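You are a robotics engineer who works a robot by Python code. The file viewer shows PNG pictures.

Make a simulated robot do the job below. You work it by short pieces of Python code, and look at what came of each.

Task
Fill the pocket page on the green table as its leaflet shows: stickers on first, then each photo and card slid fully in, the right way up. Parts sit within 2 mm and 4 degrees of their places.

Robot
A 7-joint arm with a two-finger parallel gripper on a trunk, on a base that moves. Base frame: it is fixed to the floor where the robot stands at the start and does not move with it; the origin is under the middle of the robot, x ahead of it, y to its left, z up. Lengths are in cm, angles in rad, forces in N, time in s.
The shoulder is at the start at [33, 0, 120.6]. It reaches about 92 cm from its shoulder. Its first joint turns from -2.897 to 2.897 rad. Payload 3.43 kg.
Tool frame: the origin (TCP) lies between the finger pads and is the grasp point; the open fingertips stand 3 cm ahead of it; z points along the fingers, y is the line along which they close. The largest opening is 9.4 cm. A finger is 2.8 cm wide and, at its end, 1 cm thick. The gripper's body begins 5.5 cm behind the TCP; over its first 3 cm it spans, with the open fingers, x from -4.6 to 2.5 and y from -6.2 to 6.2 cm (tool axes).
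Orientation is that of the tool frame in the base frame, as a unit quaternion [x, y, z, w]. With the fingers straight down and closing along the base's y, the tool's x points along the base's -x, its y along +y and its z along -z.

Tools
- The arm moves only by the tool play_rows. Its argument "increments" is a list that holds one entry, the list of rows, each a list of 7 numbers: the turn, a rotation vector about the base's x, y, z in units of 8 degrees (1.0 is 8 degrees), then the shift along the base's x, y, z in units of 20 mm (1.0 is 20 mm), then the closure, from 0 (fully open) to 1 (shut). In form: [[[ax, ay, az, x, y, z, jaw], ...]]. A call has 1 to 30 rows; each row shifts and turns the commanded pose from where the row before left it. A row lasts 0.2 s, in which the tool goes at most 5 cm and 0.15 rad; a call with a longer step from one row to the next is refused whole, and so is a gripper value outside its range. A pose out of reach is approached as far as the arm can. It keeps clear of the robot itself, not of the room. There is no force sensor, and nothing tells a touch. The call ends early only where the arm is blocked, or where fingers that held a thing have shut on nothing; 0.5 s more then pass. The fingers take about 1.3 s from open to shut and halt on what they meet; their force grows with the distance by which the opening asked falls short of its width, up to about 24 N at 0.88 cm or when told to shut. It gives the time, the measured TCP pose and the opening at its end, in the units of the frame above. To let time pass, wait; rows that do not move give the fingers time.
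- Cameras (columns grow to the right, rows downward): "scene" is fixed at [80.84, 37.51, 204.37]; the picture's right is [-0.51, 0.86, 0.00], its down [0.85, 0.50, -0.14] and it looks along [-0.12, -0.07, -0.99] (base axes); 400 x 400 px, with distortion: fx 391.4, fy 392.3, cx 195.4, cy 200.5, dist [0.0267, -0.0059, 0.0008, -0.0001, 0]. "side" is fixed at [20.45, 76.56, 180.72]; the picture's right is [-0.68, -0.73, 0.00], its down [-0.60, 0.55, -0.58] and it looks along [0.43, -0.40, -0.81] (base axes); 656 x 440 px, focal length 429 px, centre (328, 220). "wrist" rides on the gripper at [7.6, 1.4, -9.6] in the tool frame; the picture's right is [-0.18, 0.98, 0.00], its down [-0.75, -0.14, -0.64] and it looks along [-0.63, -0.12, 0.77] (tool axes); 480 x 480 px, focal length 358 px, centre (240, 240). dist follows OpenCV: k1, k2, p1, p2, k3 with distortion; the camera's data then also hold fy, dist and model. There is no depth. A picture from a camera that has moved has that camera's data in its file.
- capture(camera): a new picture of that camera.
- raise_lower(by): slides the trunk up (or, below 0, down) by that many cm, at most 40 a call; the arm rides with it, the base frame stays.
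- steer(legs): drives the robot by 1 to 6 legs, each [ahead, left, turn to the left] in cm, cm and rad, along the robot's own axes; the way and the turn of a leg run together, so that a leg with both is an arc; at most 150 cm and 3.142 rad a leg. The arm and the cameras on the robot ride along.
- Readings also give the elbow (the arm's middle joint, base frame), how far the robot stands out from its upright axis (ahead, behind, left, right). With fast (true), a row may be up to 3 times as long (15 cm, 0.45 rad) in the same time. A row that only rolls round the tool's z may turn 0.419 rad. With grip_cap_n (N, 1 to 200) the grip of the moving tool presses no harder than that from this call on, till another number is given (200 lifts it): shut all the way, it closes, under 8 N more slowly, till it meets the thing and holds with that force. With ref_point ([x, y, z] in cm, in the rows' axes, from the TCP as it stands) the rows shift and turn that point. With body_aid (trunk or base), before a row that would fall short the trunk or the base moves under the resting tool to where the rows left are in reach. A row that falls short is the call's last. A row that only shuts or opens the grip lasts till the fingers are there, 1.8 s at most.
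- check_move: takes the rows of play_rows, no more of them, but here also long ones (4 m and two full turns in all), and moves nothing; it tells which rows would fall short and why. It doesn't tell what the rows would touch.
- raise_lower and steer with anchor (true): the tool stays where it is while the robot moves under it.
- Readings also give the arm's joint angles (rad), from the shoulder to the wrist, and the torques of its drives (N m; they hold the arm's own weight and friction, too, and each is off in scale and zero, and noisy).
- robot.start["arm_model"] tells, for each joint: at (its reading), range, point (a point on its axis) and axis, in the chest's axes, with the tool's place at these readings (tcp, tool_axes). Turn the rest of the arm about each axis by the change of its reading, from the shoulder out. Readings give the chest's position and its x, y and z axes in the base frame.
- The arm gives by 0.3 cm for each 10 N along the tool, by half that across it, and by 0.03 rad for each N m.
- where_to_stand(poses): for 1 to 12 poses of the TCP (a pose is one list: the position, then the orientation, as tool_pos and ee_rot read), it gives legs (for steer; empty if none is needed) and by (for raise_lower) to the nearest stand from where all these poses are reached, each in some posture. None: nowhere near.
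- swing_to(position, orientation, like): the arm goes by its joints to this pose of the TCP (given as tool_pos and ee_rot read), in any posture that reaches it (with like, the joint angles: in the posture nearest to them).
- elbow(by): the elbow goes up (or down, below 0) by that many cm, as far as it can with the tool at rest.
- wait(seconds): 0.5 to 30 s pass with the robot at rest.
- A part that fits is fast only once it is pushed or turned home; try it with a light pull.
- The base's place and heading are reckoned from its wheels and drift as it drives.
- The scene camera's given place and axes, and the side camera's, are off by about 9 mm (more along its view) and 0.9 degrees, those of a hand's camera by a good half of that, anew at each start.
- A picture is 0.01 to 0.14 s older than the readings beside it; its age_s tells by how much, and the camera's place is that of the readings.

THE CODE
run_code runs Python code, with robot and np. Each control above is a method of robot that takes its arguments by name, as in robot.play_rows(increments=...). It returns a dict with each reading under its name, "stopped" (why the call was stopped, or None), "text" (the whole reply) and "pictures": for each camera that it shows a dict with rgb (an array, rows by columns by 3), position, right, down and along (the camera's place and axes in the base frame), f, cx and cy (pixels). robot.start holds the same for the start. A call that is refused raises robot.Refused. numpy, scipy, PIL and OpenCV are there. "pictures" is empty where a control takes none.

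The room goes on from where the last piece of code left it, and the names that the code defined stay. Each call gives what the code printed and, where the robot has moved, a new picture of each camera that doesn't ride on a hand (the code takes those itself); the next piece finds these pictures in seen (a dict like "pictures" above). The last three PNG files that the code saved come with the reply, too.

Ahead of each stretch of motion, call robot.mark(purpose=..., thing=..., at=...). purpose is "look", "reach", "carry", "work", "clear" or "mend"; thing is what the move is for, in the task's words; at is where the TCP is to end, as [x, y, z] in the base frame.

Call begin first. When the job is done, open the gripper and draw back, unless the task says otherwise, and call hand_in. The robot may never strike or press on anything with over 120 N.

Request:
begin()

```text
The code runs in /workdir/runs/start0.
time: 0.0
tool_pos: [61.29, -23.31, 116.92]
ee_rot: [0.001, 1.0, 0.0, 0.0]
gripper_width: 9.39
joint angles: [-0.225, 1.583, 1.089, 1.95, -1.775, -2.011, -1.772]
joint torques: [-0.51, 18.23, -6.8, -0.34, -1.09, 0.11, 0.16]
elbow: [70.1, 4.89, 122.59]
trunk travel left (down, up): [-40.1, 20.9]
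robot x, y, heading: [0.02, -0.23, -0.0]
stands out: [76.9, 45.0, 29.0, 29.5]
chest position: [33.02, -0.07, 120.74]
chest axes: [[1.0, 0.0, -0.0002], [0.0, 1.0, 0.0], [0.0002, 0.0, 1.0]]
at 0 s; pictures: scene, side
```

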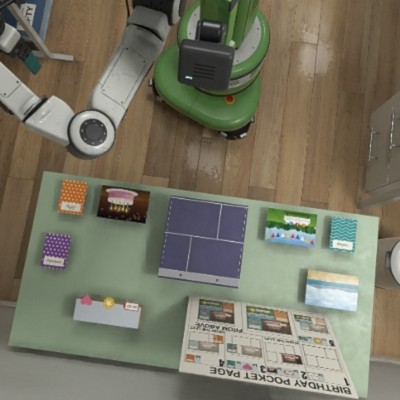

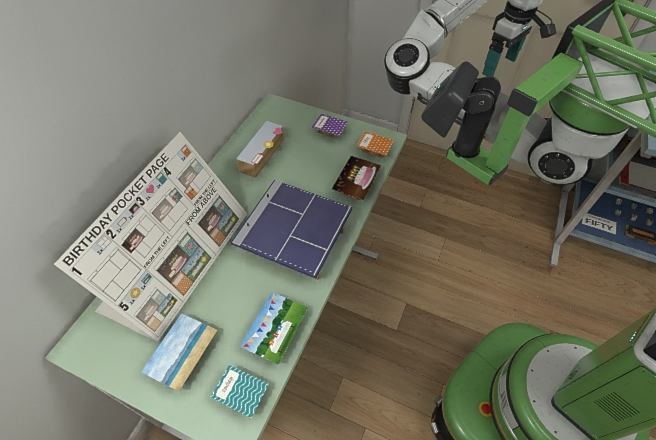

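```python
from PIL import Image
import cv2, os
print(robot.start.keys())
print(robot.start['text'])
for k,v in robot.start['pictures'].items():
    print(k,{a:b for a,b in v.items() if a!='rgb'})
print(robot.start['arm_model'])
sc=robot.start['pictures']['scene']['rgb']; sd=robot.start['pictures']['side']['rgb']
Image.fromarray(sc).resize((1600,1600),Image.LANCZOS).save('sc.png')
Image.fromarray(sd[80:440,30:430]).resize((1600,1440),Image.LANCZOS).save('sd.png')
r=robot.capture(camera='wrist')
print(r['text'])
w=r['pictures']['wrist']; print({a:b for a,b in w.items() if a!='rgb'})
Image.fromarray(w['rgb']).save('w.png')
```

```text
dict_keys(['stopped', 'text', 'time', 'tool_pos', 'ee_rot', 'gripper_width', 'joint angles', 'joint torques', 'elbow', 'trunk travel left (down, up)', 'robot x, y, heading', 'stands out', 'chest position', 'chest axes', 'pictures', 'arm_model'])
time: 0.0
tool_pos: [61.29, -23.31, 116.92]
ee_rot: [0.001, 1.0, 0.0, 0.0]
gripper_width: 9.39
joint angles: [-0.225, 1.583, 1.089, 1.95, -1.775, -2.011, -1.772]
joint torques: [-0.51, 18.23, -6.8, -0.34, -1.09, 0.11, 0.16]
elbow: [70.1, 4.89, 122.59]
trunk travel left (down, up): [-40.1, 20.9]
robot x, y, heading: [0.02, -0.23, -0.0]
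stands out: [76.9, 45.0, 29.0, 29.5]
chest position: [33.02, -0.07, 120.74]
chest axes: [[1.0, 0.0, -0.0002], [0.0, 1.0, 0.0], [0.0002, 0.0, 1.0]]
scene {'position': array([ 80.84,  37.51, 204.37]), 'right': array([-0.5054,  0.8629,  0.    ]), 'down': array([ 0.8547,  0.5006, -0.1374]), 'along': array([-0.1186, -0.0695, -0.9905]), 'f': 391.4, 'cx': 195.4, 'cy': 200.5, 'fy': 392.3, 'dist': array([ 0.0267, -0.0059,  0.0008, -0.0001,  0.    ]), 'model': 'radial', 'age_s': 0.118}
wrist {'position': array([ 53.76, -22.06, 126.66]), 'right': array([ 1.835e-01,  9.830e-01, -3.000e-04]), 'down': array([ 0.7533, -0.1404,  0.6425]), 'along': array([ 0.6316, -0.1181, -0.7663]), 'f': 357.8, 'cx': 240.0, 'cy': 240.0, 'age_s': 0.044}
side {'position': array([ 20.45,  76.56, 180.72]), 'right': array([-0.6788, -0.7343,  0.    ]), 'down': array([-0.5968,  0.5517, -0.5827]), 'along': array([ 0.4279, -0.3955, -0.8127]), 'f': 428.9, 'cx': 328.0, 'cy': 220.0, 'age_s': 0.098}
{'at': [-0.22567, 1.58371, 1.08978, 1.94901, -1.7743, -2.00992, -1.77221], 'range': [[-2.86234, 2.86234], [-1.15192, 2.16421], [-2.56563, 2.56563], [0.03491, 2.56563], [-2.86234, 2.86234], [-2.00713, 2.00713], [-3.00197, 3.00197]], 'point': [[-0.03, 0.0, 10.03], [-0.03, 0.0, 0.03], [10.82, 2.49, 0.18], [36.85, 5.05, 2.25], [38.61, -4.7, 7.42], [28.23, -23.25, 16.93], [28.23, -23.25, 9.93]], 'axis': [[0.0002, 0.0, -1.0], [0.2237, -0.9747, 0.0], [0.9746, 0.2237, 0.0132], [0.1149, -0.4484, -0.8864], [-0.1811, -0.8868, 0.4252], [-0.9798, 0.2, -0.0002], [0.0002, 0.0, -1.0]], 'slides': [False, False, False, False, False, False, False], 'tcp': [28.23, -23.25, -3.57], 'tool_axes': [[-1.0, -0.0001, -0.0002], [-0.0001, 1.0, 0.0], [0.0002, 0.0, -1.0]]}
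taken
{'position': array([ 53.76, -22.06, 126.66]), 'right': array([ 1.835e-01,  9.830e-01, -3.000e-04]), 'down': array([ 0.7533, -0.1404,  0.6425]), 'along': array([ 0.6316, -0.1181, -0.7663]), 'f': 357.8, 'cx': 240.0, 'cy': 240.0, 'age_s': 0.044}
at 0 s; pictures: sc.png, sd.png, w.png
```

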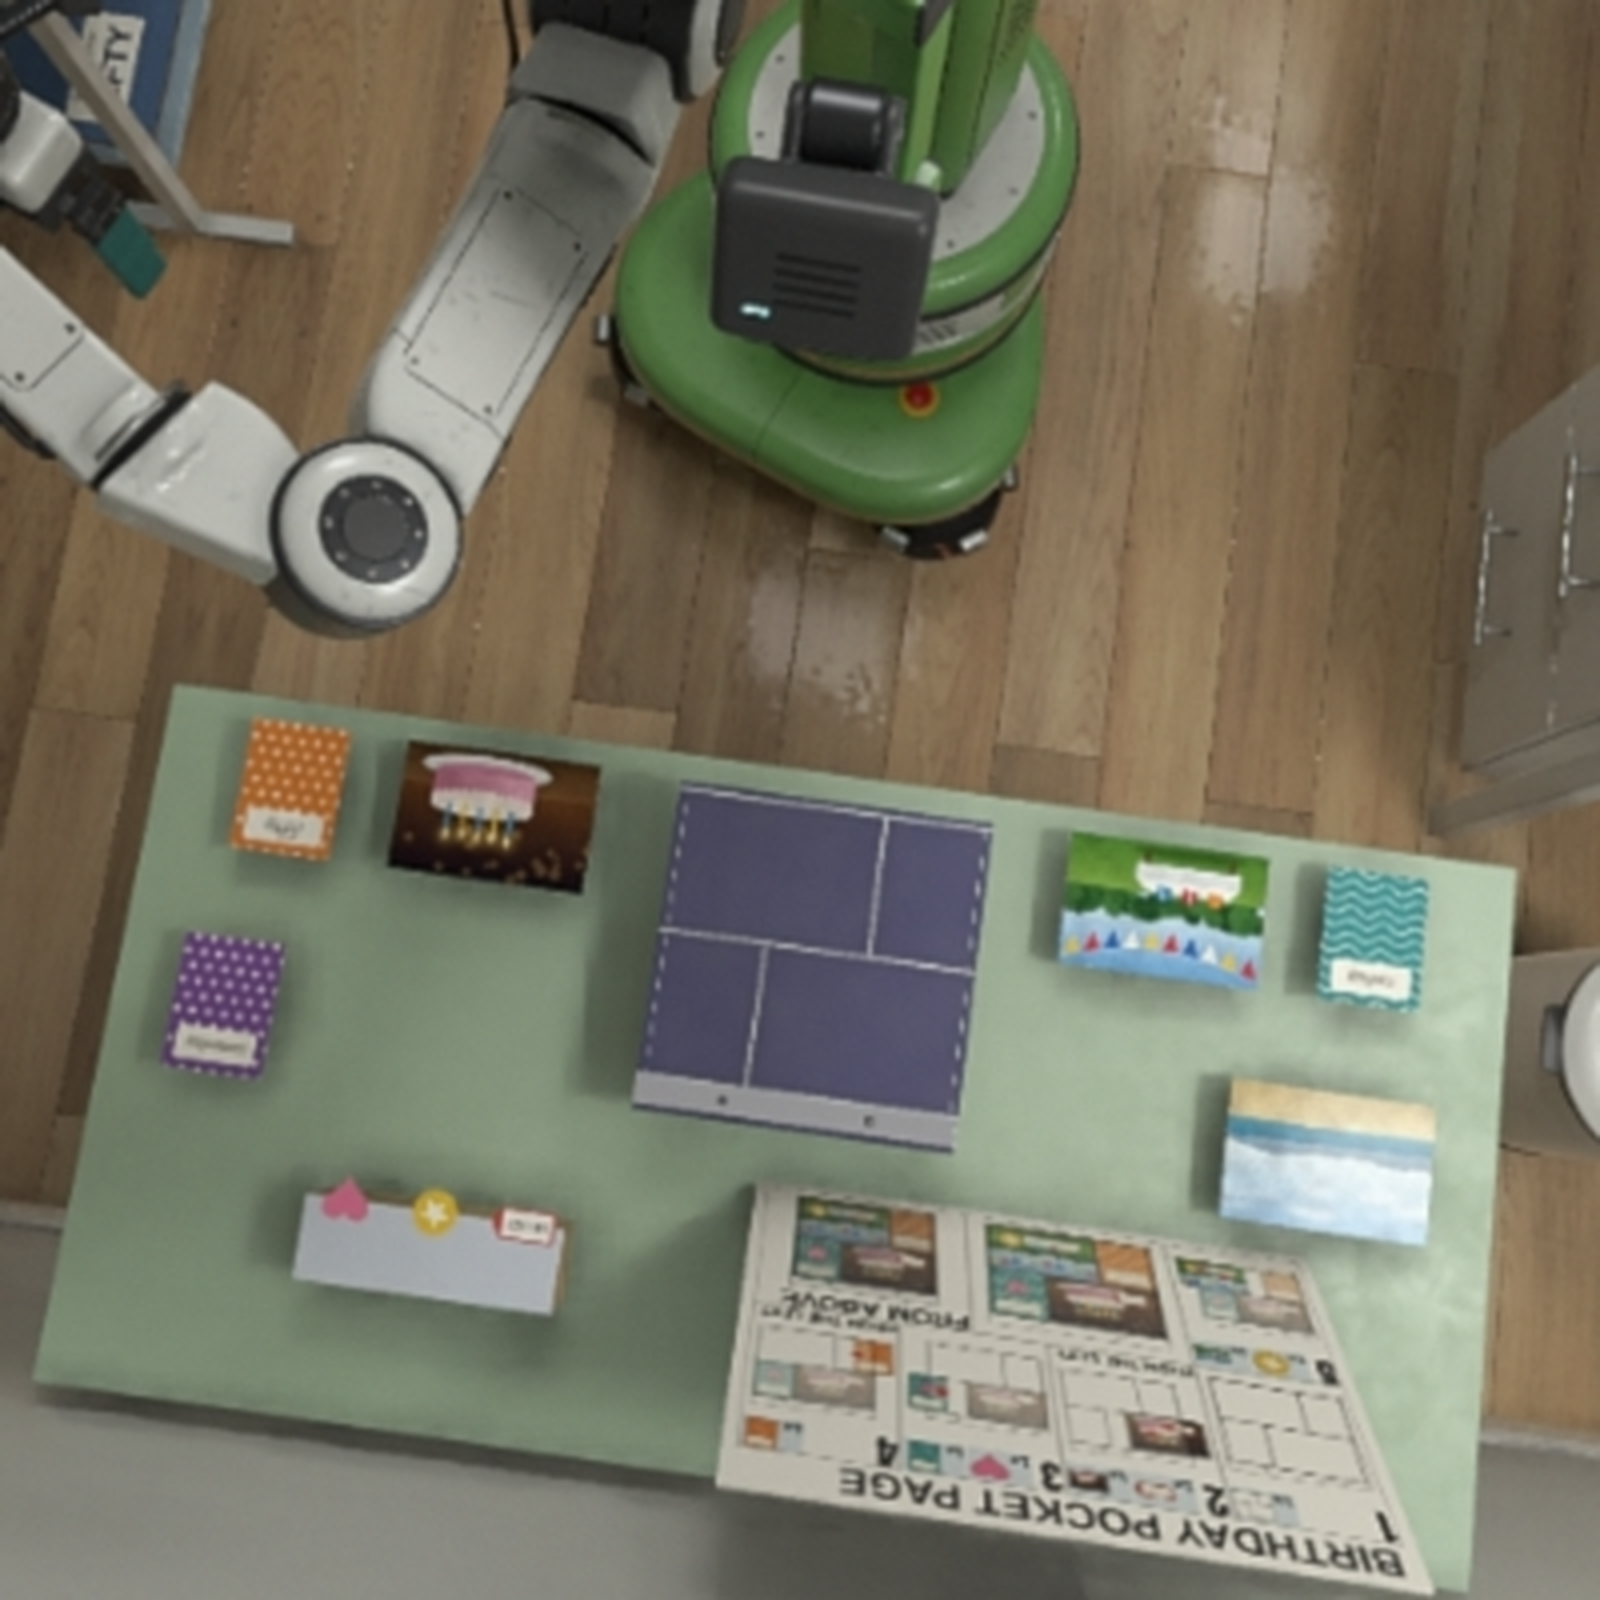

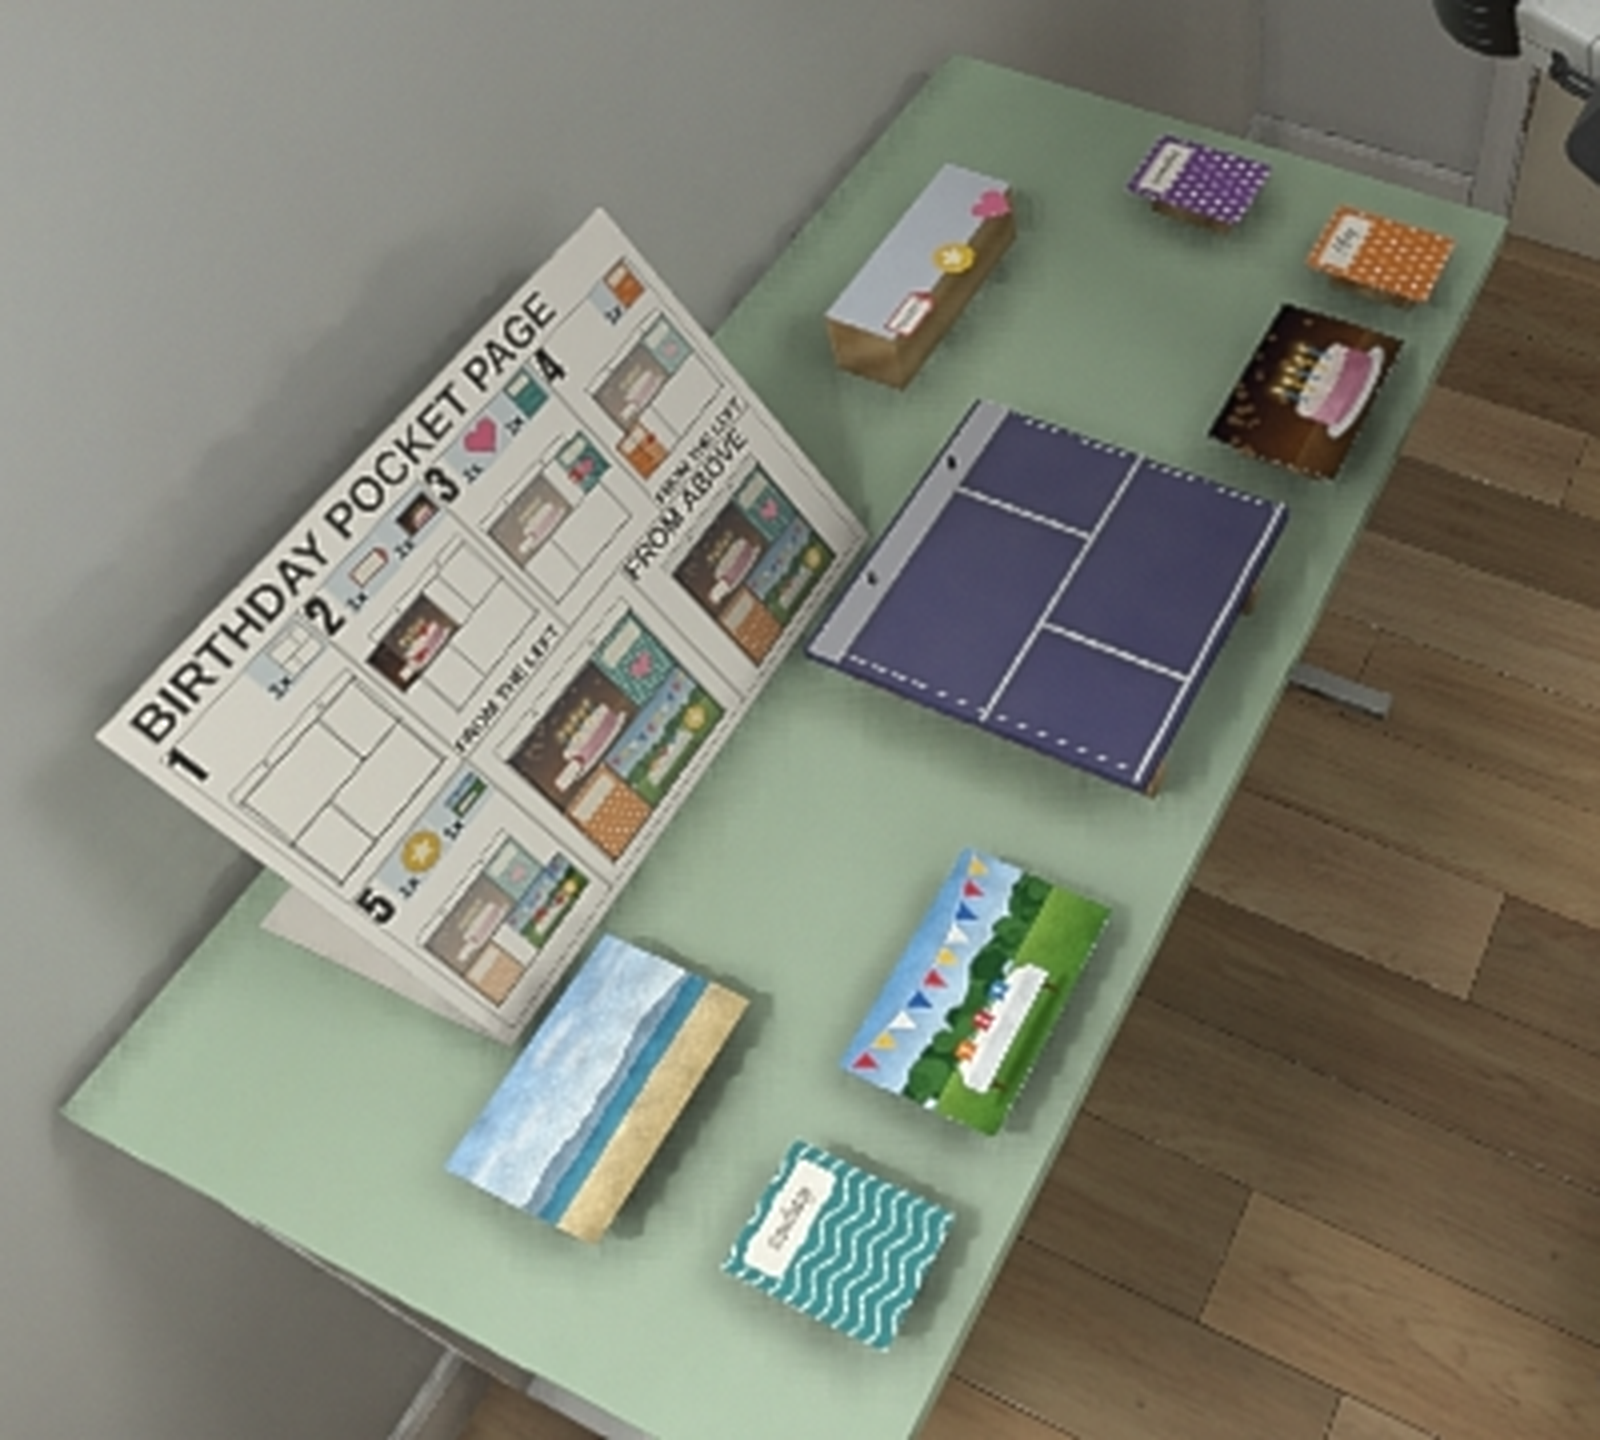

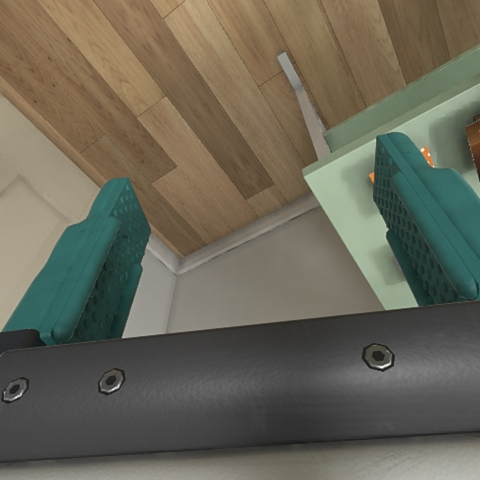

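```python
from scipy.spatial.transform import Rotation as Rot
from scipy.optimize import least_squares
def camR(c): 
    M=np.array([c['right'],c['down'],c['along']],float)
    U,S,Vt=np.linalg.svd(M); return U@Vt
def camK(c): return np.array([[c['f'],0,c['cx']],[0,c.get('fy',c['f']),c['cy']],[0,0,1.]])
def proj(c,P):
    P=np.asarray(P,float); sh=P.shape
    X=(P.reshape(-1,3)-c['position'])@camR(c).T
    x=X[:,0]/X[:,2]; y=X[:,1]/X[:,2]
    if c.get('dist') is not None:
        k1,k2,p1,p2,k3=c['dist']; r2=x*x+y*y; g=1+k1*r2+k2*r2*r2+k3*r2**3
        x,y=x*g+2*p1*x*y+p2*(r2+2*x*x), y*g+p1*(r2+2*y*y)+2*p2*x*y
    return np.stack([c['f']*x+c['cx'],c.get('fy',c['f'])*y+c['cy']],-1).reshape(sh[:-1]+(2,))
def ray(c,uv):
    uv=np.asarray(uv,float).reshape(-1,1,2)
    d=c.get('dist'); d=np.zeros(5) if d is None else np.array(d)
    p=cv2.undistortPoints(uv,camK(c),d).reshape(-1,2)
    v=np.c_[p,np.ones(len(p))]@camR(c)
    return v/np.linalg.norm(v,axis=1,keepdims=True)
def tri(obs):
    A=np.zeros((3,3));b=np.zeros(3)
    for c,uv in obs:
        d=ray(c,uv)[0]; M=np.eye(3)-np.outer(d,d); A+=M; b+=M@c['position']
    P=np.linalg.solve(A,b)
    return P,[np.round(proj(c,P)-uv,2) for c,uv in obs]
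def onz(c,uv,z):
    d=ray(c,uv); t=(z-c['position'][2])/d[:,2]; return c['position']+d*t[:,None]
SC=robot.start['pictures']['scene']; SD=robot.start['pictures']['side']
a=[robot.capture(camera='side') for i in range(3)]
print([x.get('time') for x in a], a[0].keys())
a=[x['pictures']['side']['rgb'].astype(float) for x in a]
print(np.std(a[0]-a[1]),np.std(a[0]-sd))
pts={'tabNR':((175,684),(1508,215)),'tabFR':((35,1381),(956,55)),'tabFL':((1468,1592),(60,1110)),
'pgFR':((632,1107),(979,399)),'pgFL':((953,1152),(806,652)),'pgNL':((993,824),(1146,783)),'pgNR':((681,783),(1290,506)),
'cakeFR':((387,866),(1285,303)),'cakeFL':((583,894),(1208,436)),'cakeNL':((601,766),(1333,479)),'cakeNR':((409,741),(1404,340)),
'garFR':((1057,963),(966,847)),'garFL':((1259,992),(840,1071)),'garNL':((1271,858),(996,1137)),'garNR':((1071,831),(1113,906)),
'tealFR':((1317,1003),(797,1138)),'tealFL':((1421,1012),(720,1270)),'tealNL':((1429,875),(887,1352)),'tealNR':((1328,866),(957,1214)),
'star':((435,1212),(953,258)),'heart':((346,1203),(990,205)),'label':((526,1226),(910,314)),'blkFL':((553,1314),(826,316)),'blkFR':((293,1278),(947,164)),
'leafTR':((716,1484),(600,207)),'leafTL':((1434,1594),(96,737)),'leafBR':((756,1184),(872,535))}
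for k,(p,q) in pts.items():
    p=np.array(p)/4; q=np.array(q)/4+[30,80]
    P,e=tri([(SC,p),(SD,q)]); print(k,P.round(1),e)
```

```text
[None, None, None] dict_keys(['stopped', 'text', 'taken', 'pictures'])
1.0825148831295381 1.0818626065470112
tabNR [ 82.7 -18.8  78. ] [array([0.66, 1.46]), array([ 1.46, -0.43])]
tabFR [134.5   1.4  75.6] [array([0.43, 0.99]), array([ 0.87, -0.11])]
tabFL [ 91.4 104.1  77.1] [array([0.09, 0.1 ]), array([ 0.17, -0.02])]
pgFR [92.2 31.3 84.8] [array([0.37, 0.76]), array([ 0.85, -0.11])]
pgFL [82.8 53.6 84.6] [array([0.23, 0.4 ]), array([ 0.51, -0.06])]
pgNL [59.9 44.  85.6] [array([0.01, 0.02]), array([ 0.03, -0.01])]
pgNR [69.3 21.9 85.4] [array([0.18, 0.41]), array([ 0.49, -0.1 ])]
cakeFR [86.4  4.8 80.8] [array([0.54, 1.19]), array([ 1.25, -0.28])]
cakeFL [80.4 19.2 81.1] [array([0.27, 0.59]), array([ 0.66, -0.12])]
cakeNL [71.  15.2 81.2] [array([0.35, 0.81]), array([ 0.93, -0.2 ])]
cakeNR [77.1  1.  81.1] [array([0.44, 1.01]), array([ 1.09, -0.27])]
garFR [66.1 53.9 81. ] [array([0.05, 0.1 ]), array([ 0.14, -0.02])]
garFL [60.  68.5 80.7] [array([-0.23, -0.35]), array([-0.54,  0.09])]
garNL [50.5 64.2 81.6] [array([-0.16, -0.27]), array([-0.42,  0.07])]
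garNR [56.6 49.8 81.5] [array([0.05, 0.1 ]), array([ 0.14, -0.02])]
tealFR [58.5 72.7 80.8] [array([-0.34, -0.5 ]), array([-0.79,  0.13])]
tealFL [55.2 79.9 81.3] [array([-0.11, -0.15]), array([-0.26,  0.05])]
tealNL [45.5 75.6 81.6] [array([0.05, 0.07]), array([ 0.13, -0.03])]
tealNR [48.7 68.5 81.2] [array([-0.12, -0.19]), array([-0.31,  0.06])]
star [106.5  22.5  83.1] [array([0.59, 1.24]), array([ 1.27, -0.16])]
heart [109.3  16.4  83. ] [array([0.62, 1.34]), array([ 1.33, -0.19])]
label [103.9  28.9  83.2] [array([0.49, 1.02]), array([ 1.07, -0.12])]
blkFL [108.2  33.9  83.2] [array([0.37, 0.77]), array([ 0.8 , -0.07])]
blkFR [115.9  15.9  82.8] [array([0.53, 1.18]), array([ 1.13, -0.14])]
leafTR [106.8  48.2 104.4] [array([0.38, 0.74]), array([ 0.77, -0.01])]
leafTL [ 90.2  88.  104.6] [array([-0.08, -0.1 ]), array([-0.15,  0.  ])]
leafBR [92.9 42.2 77.2] [array([0.01, 0.03]), array([ 0.03, -0.  ])]
at 0 s; pictures: none, as the robot has not moved
```

```python
def avgcap(cam,n=8):
    L=[robot.capture(camera=cam)['pictures'][cam] for i in range(n)]
    c=dict(L[-1]); c['rgb']=np.mean([l['rgb'].astype(np.float32) for l in L],0); return c
SC=avgcap('scene'); SD=avgcap('side')
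def u8(a): return np.clip(a+0.5,0,255).astype(np.uint8)
def save(a,n): Image.fromarray(u8(np.asarray(a,float))).save(n)
def rect(c,O,ex,ey,w,h,s,interp=cv2.INTER_CUBIC):
    # O top-left, ex right, ey down, s px per cm
    X,Y=np.meshgrid((np.arange(int(w*s))+.5)/s,(np.arange(int(h*s))+.5)/s)
    P=np.asarray(O)+X[...,None]*np.asarray(ex)+Y[...,None]*np.asarray(ey)
    uv=proj(c,P).astype(np.float32)-0.5
    return cv2.remap(np.asarray(c['rgb'],np.float32),uv[...,0],uv[...,1],interp)
TL=np.array([90.2,88,104.6]);TR=np.array([106.8,48.2,104.4]);BR=np.array([92.9,42.2,77.2])
ex=(TR-TL);W=np.linalg.norm(ex);ex/=W; ey=BR-TR;H=np.linalg.norm(ey);ey/=H
print(W,H,ex,ey,ex@ey)
save(rect(SD,TL-ex-ey,ex,ey,W+2,H+2,34),'l1.png'); save(rect(SC,TL-ex-ey,ex,ey,W+2,H+2,34),'l2.png')
```

```text
43.12354345366345 31.129567937894674 [ 0.38494054 -0.92292972 -0.00463784] [-0.44652081 -0.1927428  -0.87376735] 0.010056485598583137
at 0 s; pictures: l1.png, l2.png
```

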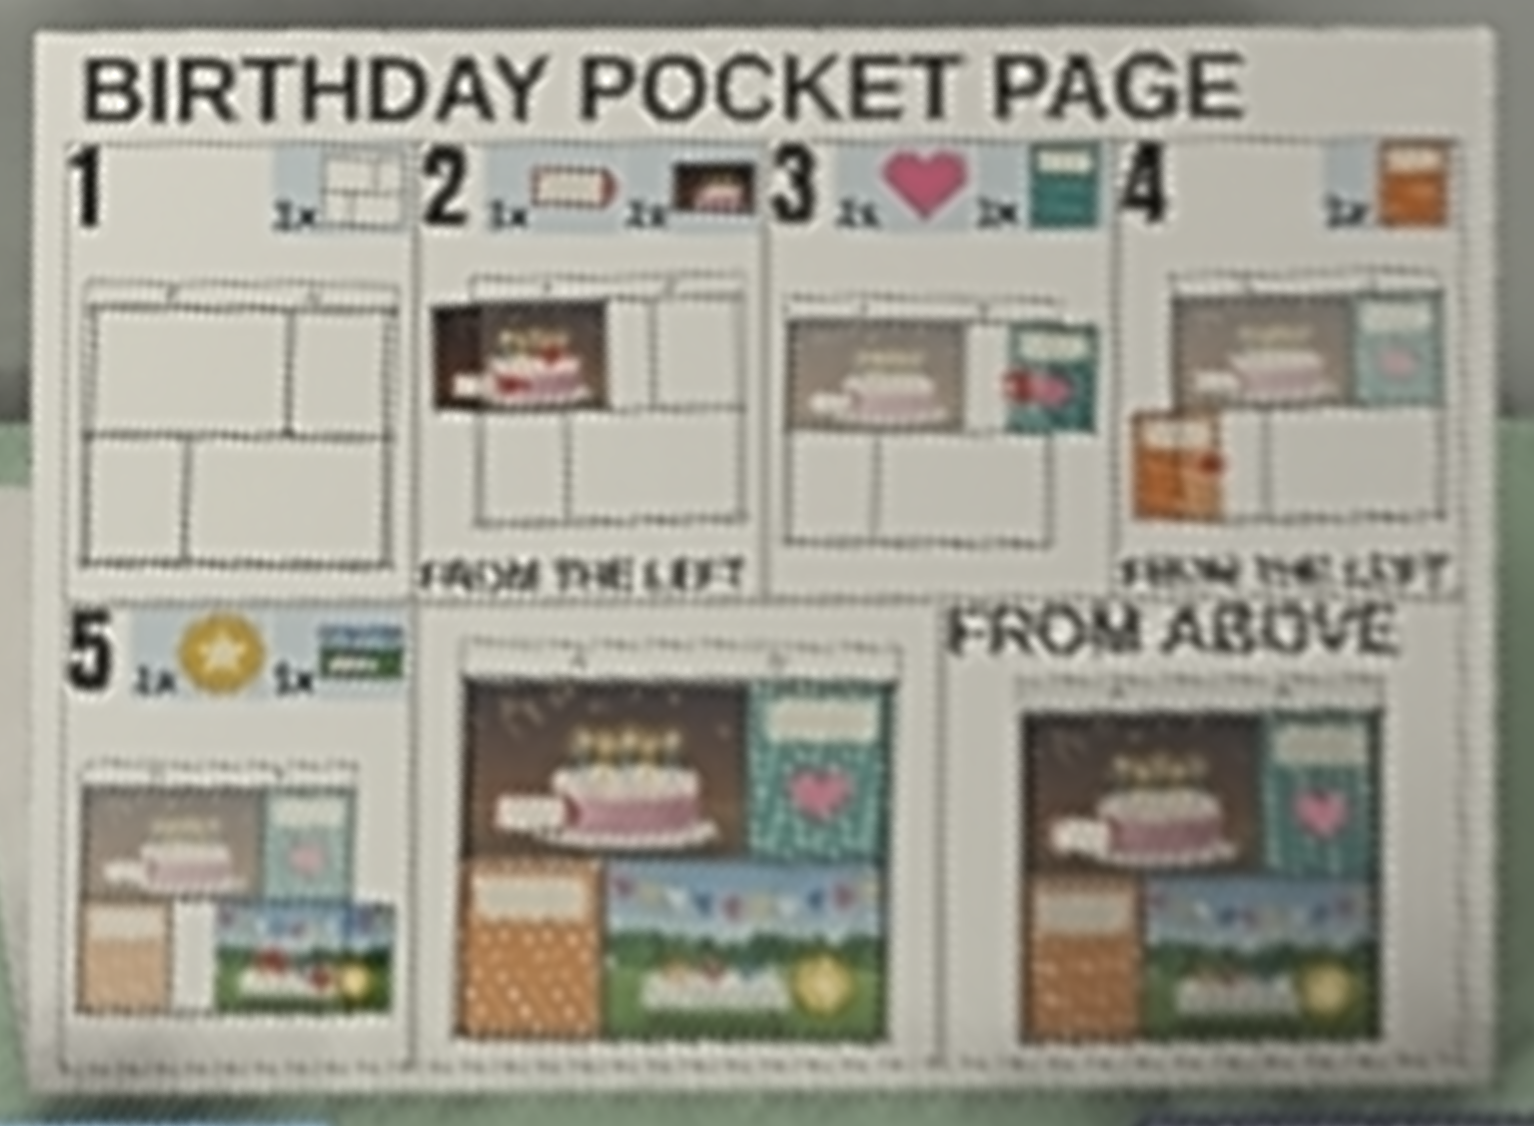

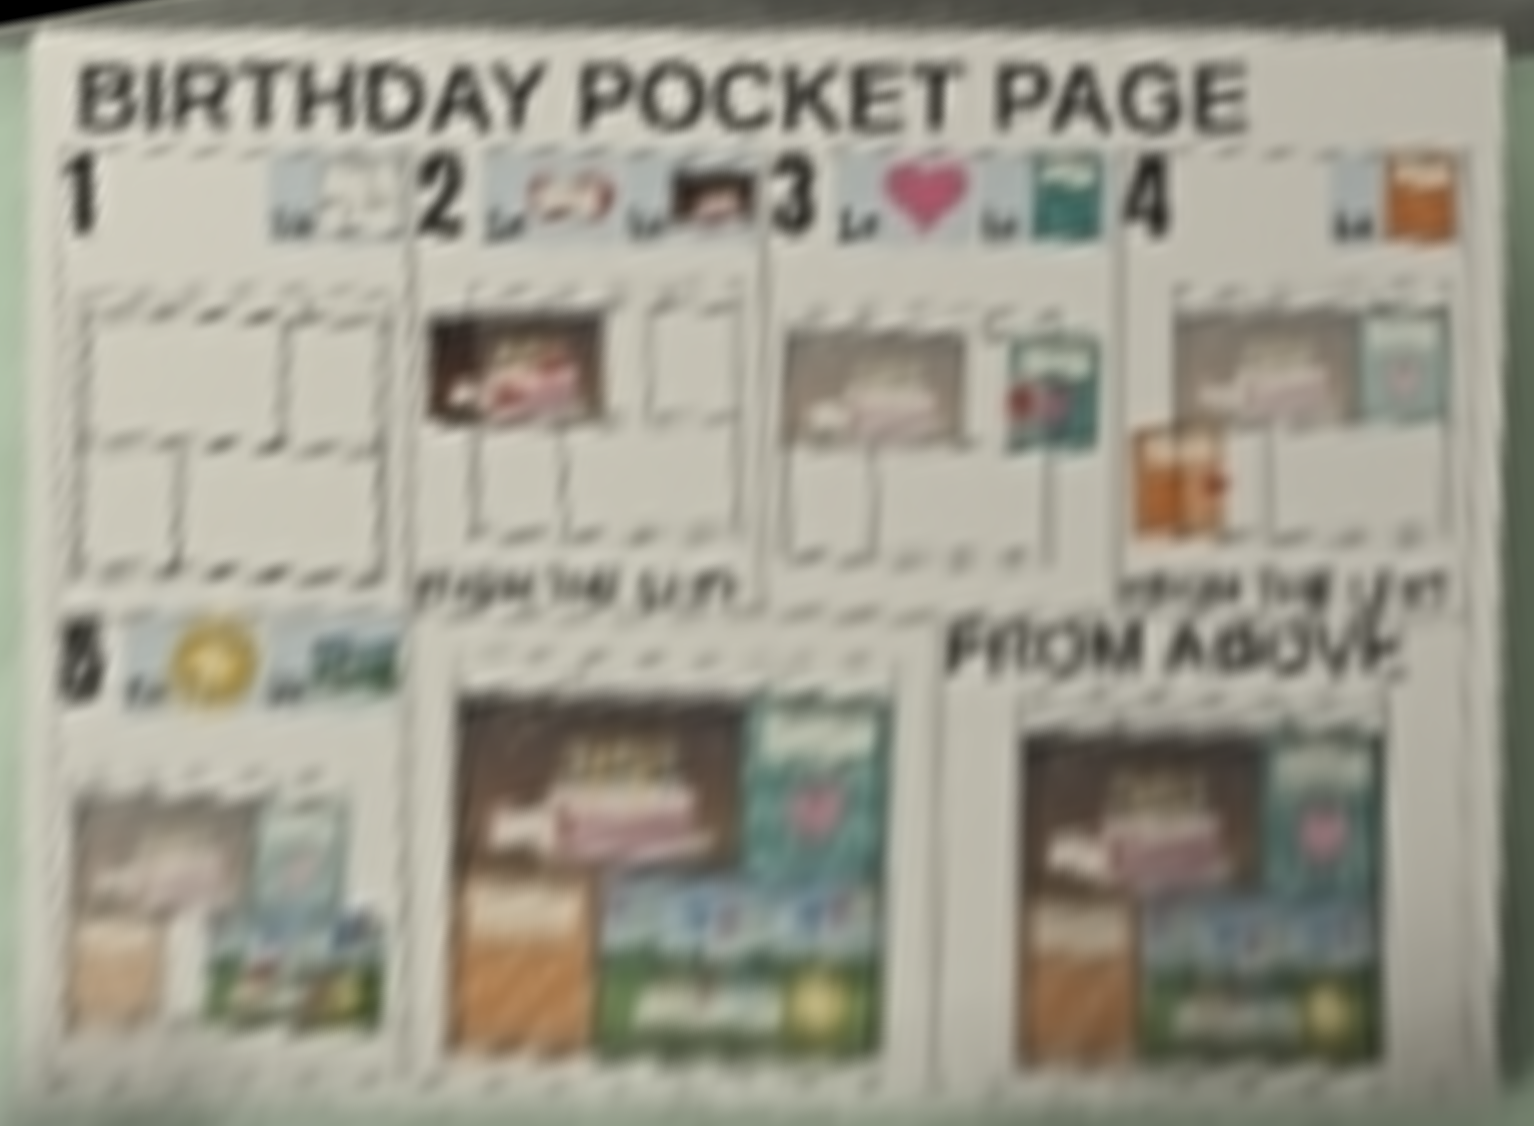

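```python
def crop(c,x0,y0,x1,y1,s):
    return cv2.resize(np.asarray(c['rgb'],np.float32)[y0:y1,x0:x1],None,fx=s,fy=s,interpolation=cv2.INTER_CUBIC)
save(crop(SD,370,0,656,200,5),'a.png'); save(crop(SD,225,105,405,210,8),'b.png'); save(crop(SD,225,170,365,290,10),'c.png')
```

```text
at 0 s; pictures: a.png, b.png, c.png
```

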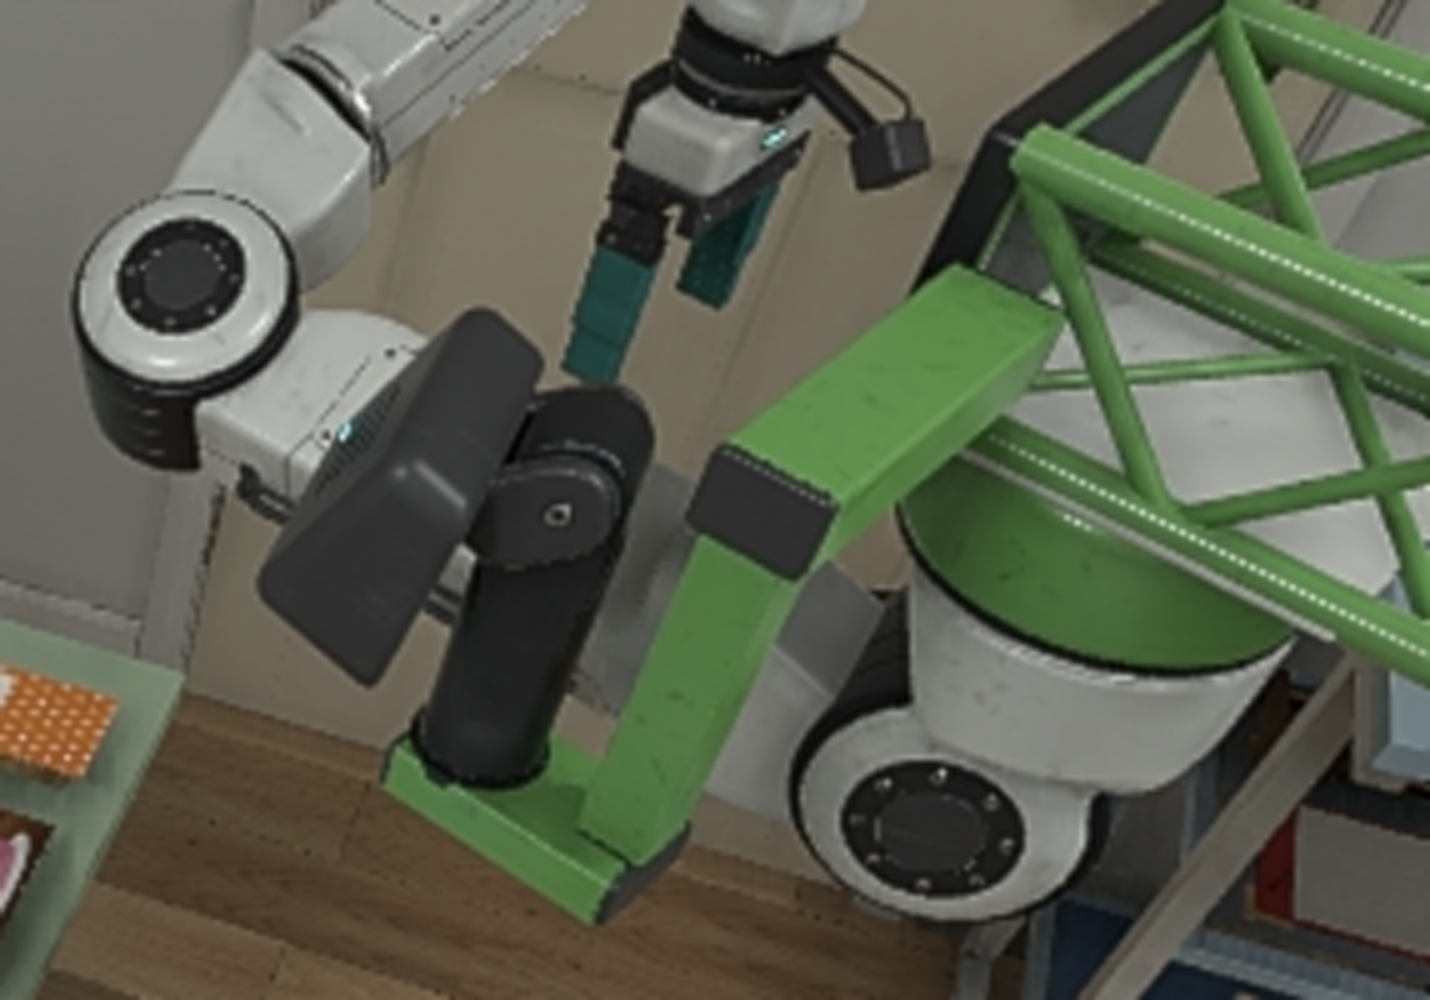

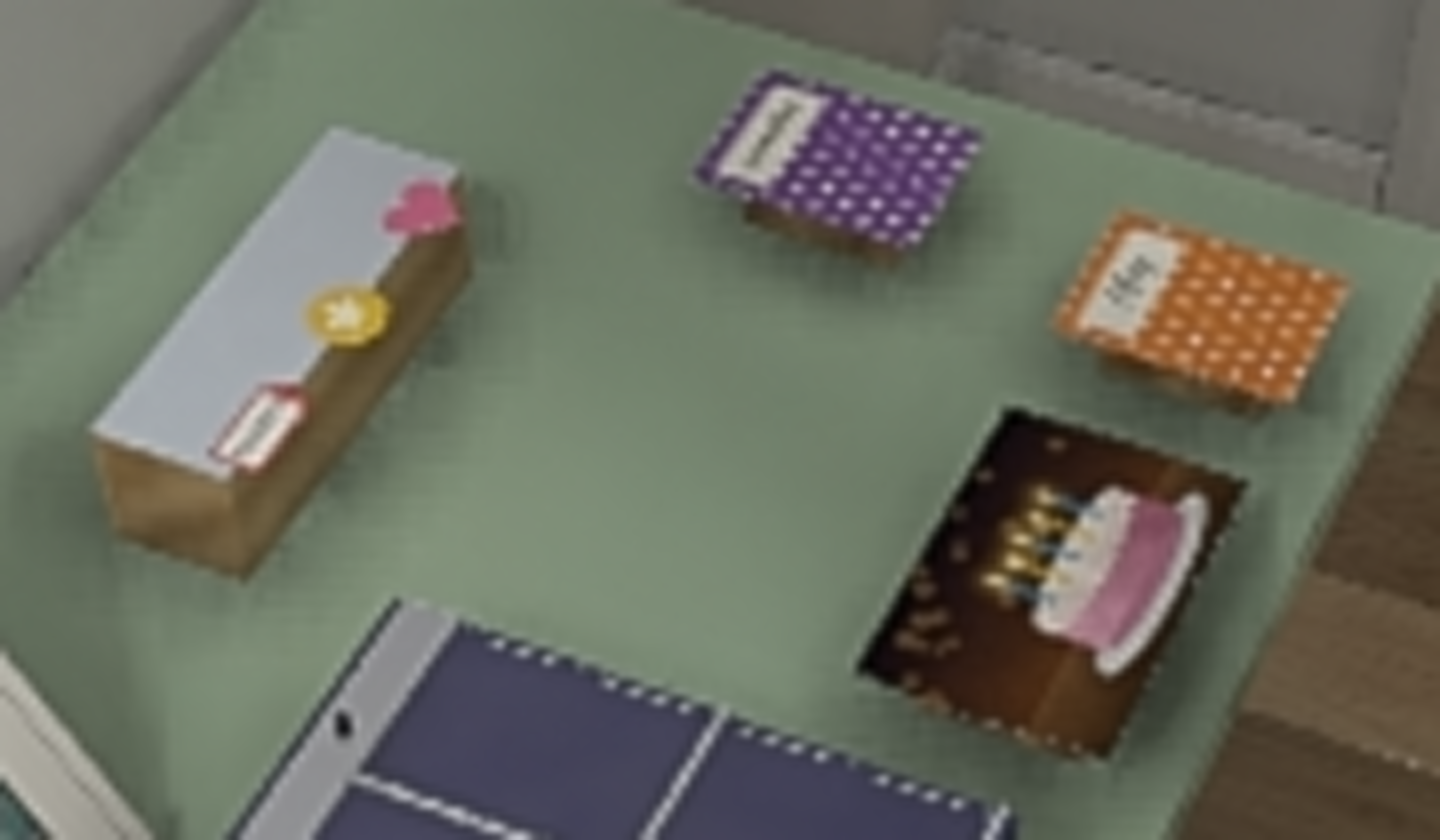

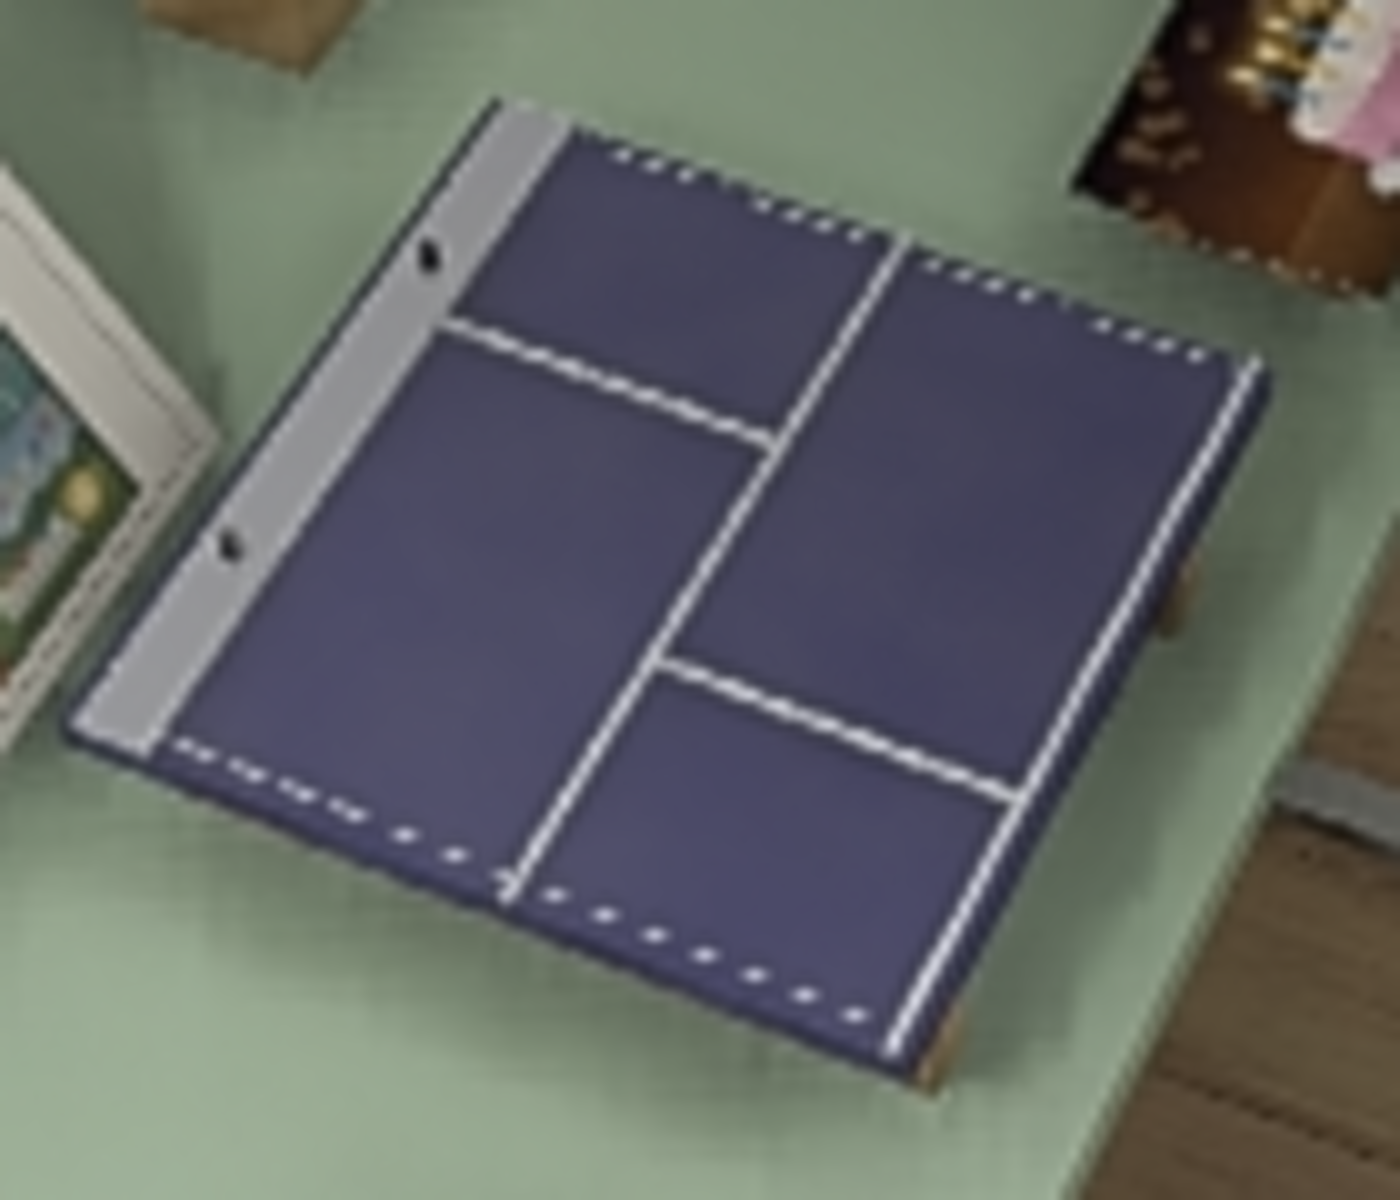

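```python
AM=robot.start['arm_model']
q0=np.array(AM['at']); QR=np.array(AM['range']); JP=np.array(AM['point']); JA=np.array(AM['axis']); JA/=np.linalg.norm(JA,axis=1,keepdims=True)
def rv(v):
    return cv2.Rodrigues(np.asarray(v,float))[0]
def lg(R): return Rot.from_matrix(R).as_rotvec()
TA=np.array(AM['tool_axes']).T
def fk(q,full=False):
    R=np.eye(3);t=np.zeros(3);ps=[];ax=[]
    for i in range(7):
        ps.append(R@JP[i]+t); ax.append(R@JA[i])
        Ri=rv(JA[i]*(q[i]-q0[i])); ti=JP[i]-Ri@JP[i]
        t=R@ti+t; R=R@Ri
    p=R@np.array(AM['tcp'])+t; Rt=R@TA
    if full: return p,Rt,np.array(ps),np.array(ax)
    return p,Rt
p,R,ps,ax=fk(np.zeros(7),True); print(p.round(1));print(R.round(2));print(ps.round(1));print(ax.round(2))
def jac(q):
    p,R,ps,ax=fk(q,True)
    return p,R,np.vstack([np.cross(ax,p-ps).T,ax.T*30])
def ik(pt,Rt,q,it=60,ns=0.0):
    q=np.array(q,float); mid=QR.mean(1); half=(QR[:,1]-QR[:,0])/2
    for k in range(it):
        p,R,J=jac(q); e=np.r_[pt-p,30*lg(Rt@R.T)]
        if np.linalg.norm(e)<1e-3 and (ns==0 or k>it-10): break
        Ji=J.T@np.linalg.inv(J@J.T+0.5*np.eye(6))
        dq=Ji@e
        if ns and k<it-10: dq+=(np.eye(7)-Ji@J)@(-ns*((q-mid)/half)**5)
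        n=np.abs(dq).max()
        if n>0.3: dq*=0.3/n
        q=np.clip(q+dq,QR[:,0],QR[:,1])
    p,R=fk(q); return q,np.linalg.norm(np.r_[pt-p,30*lg(Rt@R.T)])
TH=np.radians(22.6)
Uv=np.array([np.cos(TH),np.sin(TH),0]);Vv=np.array([-np.sin(TH),np.cos(TH),0]);Zv=np.array([0,0,1.])
TB=np.array([Uv,Vv,Zv]).T
for k,(p,q) in pts.items():
    p=np.array(p)/4; q=np.array(q)/4+[30,80]
    P,e=tri([(SC,p),(SD,q)]); print(k,(P@TB).round(1))
```

```text
[ -0.   -6.5 -90.5]
[[-1. -0.  0.]
 [-0.  1.  0.]
 [-0.  0. -1.]]
[[ -0.    0.   10. ]
 [ -0.    0.    0. ]
 [ -0.    0.  -11.1]
 [  3.7  -0.  -37.1]
 [ -0.    0.  -47.6]
 [ -0.   -6.5 -70. ]
 [ -0.   -6.5 -77. ]]
[[ 0.  0. -1.]
 [-0. -1. -0.]
 [ 0.  0. -1.]
 [ 0. -1. -0.]
 [ 0.  0. -1.]
 [-0. -1. -0.]
 [ 0.  0. -1.]]
tabNR [ 69.2 -49.1  78. ]
tabFR [124.7 -50.4  75.6]
tabFL [124.4  61.   77.1]
pgFR [97.1 -6.5 84.8]
pgFL [97.1 17.7 84.6]
pgNL [72.2 17.6 85.6]
pgNR [72.4 -6.4 85.4]
cakeFR [ 81.7 -28.8  80.8]
cakeFL [ 81.6 -13.2  81.1]
cakeNL [ 71.4 -13.2  81.2]
cakeNR [ 71.5 -28.7  81.1]
garFR [81.8 24.4 81. ]
garFL [81.7 40.2 80.7]
garNL [71.3 39.9 81.6]
garNR [71.4 24.2 81.5]
tealFR [81.9 44.6 80.8]
tealFL [81.6 52.6 81.3]
tealNL [71.  52.3 81.6]
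tealNR [71.3 44.5 81.2]
star [107.  -20.1  83.1]
heart [107.3 -26.8  83. ]
label [107.  -13.2  83.2]
blkFL [112.9 -10.3  83.2]
blkFR [113.1 -29.9  82.8]
leafTR [117.2   3.5 104.4]
leafTL [117.1  46.5 104.6]
leafBR [102.    3.3  77.2]
at 0 s; pictures: none, as the robot has not moved
```

```python
def Rz(a): return rv([0,0,np.radians(a)])
def Ry(a): return rv([0,np.radians(a),0])
def Rx(a): return rv([np.radians(a),0,0])
# table-frame orientations (columns = tool axes)
RD=np.array([[0,1,0],[1,0,0],[0,0,-1.]]).T   # down, x=+V, y=+U
RH=np.array([[0,1,0],[0,0,1],[1,0,0.]]).T    # level, x=+V,y=up,z=+U
RD0=np.array([[-1,0,0],[0,1,0],[0,0,-1.]]).T
def tip2tcp(p,R): return np.array(p,float)-3*R[:,2]
keys=[('leaf',[98,17,93],Ry(-25)@RD0),
('label',[107,-13,83],RD),('cakeP',[74,-16,81],RD),('heart',[107,-27,83],RD),('tealP',[75,48.5,81],RD),('star',[107,-20,83],RD),('garP',[74,27.5,81],RD),
('cakePre',[66,-10,81],Rz(-30)@RH),('cakeG',[72.5,-14,81],Rz(-30)@RH),('cakeI0',[85,34,86],Rz(-30)@RH),('cakeI1',[87,19,85],Rz(-45)@RH),
('tealG',[70,44,81],Rz(30)@RH),('tealI0',[85,-15,85],Rz(30)@RH),('tealI1',[87,-7,85],Rz(45)@RH),
('orG',[70,-31,81],Rz(-30)@RH),('orI0',[74,27,85],Rz(-30)@RH),('orI1',[76,19,85],Rz(-45)@RH),
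('garG',[70,24,81],Rz(30)@RH),('garI0',[74,-23,85],Rz(30)@RH),('garI1',[76,-7,85],Rz(45)@RH)]
def evalstand(S,hd,verbose=False,q=None):
    Rc=Rz(hd); q=q0.copy() if q is None else q; p0,R0=fk(q); worst=9;we=0
    for n,tp,R in keys:
        pt=Rc.T@(tip2tcp(tp,R)-S); Rt=Rc.T@R; w=lg(Rt@R0.T); m=9
        for s in np.linspace(0,1,7)[1:]:
            q,e=ik(p0+(pt-p0)*s,rv(w*s)@R0,q,it=22,ns=0.5)
            m=min(m,np.min(np.minimum(q-QR[:,0],QR[:,1]-q))); we=max(we,e)
        if n!='leaf': worst=min(worst,m)
        p0,R0=pt,Rt
        if verbose: print(n,q.round(2),round(e,2),round(m,2),'elbow',(Rc@fk(q,True)[2][3]+S).round(0))
    return round(worst,2),round(we,2)
import time;t=time.time()
for hd in(-22.6,0):
  for su in(45,52,60):
    for sv in(-10,5):
      print(hd,su,sv,[evalstand(np.array([su,sv,sz]),hd) for sz in(120.7,130)])
print(time.time()-t)
```

```text
-22.6 45 -10 [(np.float64(0.0), np.float64(35.83)), (np.float64(0.0), np.float64(43.24))]
-22.6 45 5 [(np.float64(0.0), np.float64(26.07)), (np.float64(0.0), np.float64(29.08))]
-22.6 52 -10 [(np.float64(0.0), np.float64(31.91)), (np.float64(0.0), np.float64(39.56))]
-22.6 52 5 [(np.float64(0.0), np.float64(51.78)), (np.float64(0.0), np.float64(57.17))]
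-22.6 60 -10 [(np.float64(0.0), np.float64(32.86)), (np.float64(0.0), np.float64(39.47))]
-22.6 60 5 [(np.float64(0.0), np.float64(64.67)), (np.float64(0.0), np.float64(68.4))]
0 45 -10 [(np.float64(0.0), np.float64(35.68)), (np.float64(0.0), np.float64(43.07))]
0 45 5 [(np.float64(0.0), np.float64(25.66)), (np.float64(0.0), np.float64(28.6))]
0 52 -10 [(np.float64(0.0), np.float64(32.57)), (np.float64(0.0), np.float64(39.72))]
0 52 5 [(np.float64(0.0), np.float64(67.43)), (np.float64(0.0), np.float64(72.17))]
0 60 -10 [(np.float64(0.0), np.float64(33.22)), (np.float64(0.0), np.float64(39.5))]
0 60 5 [(np.float64(0.0), np.float64(67.98)), (np.float64(0.0), np.float64(71.9))]
12.520256042480469
at 0 s; pictures: none, as the robot has not moved
```

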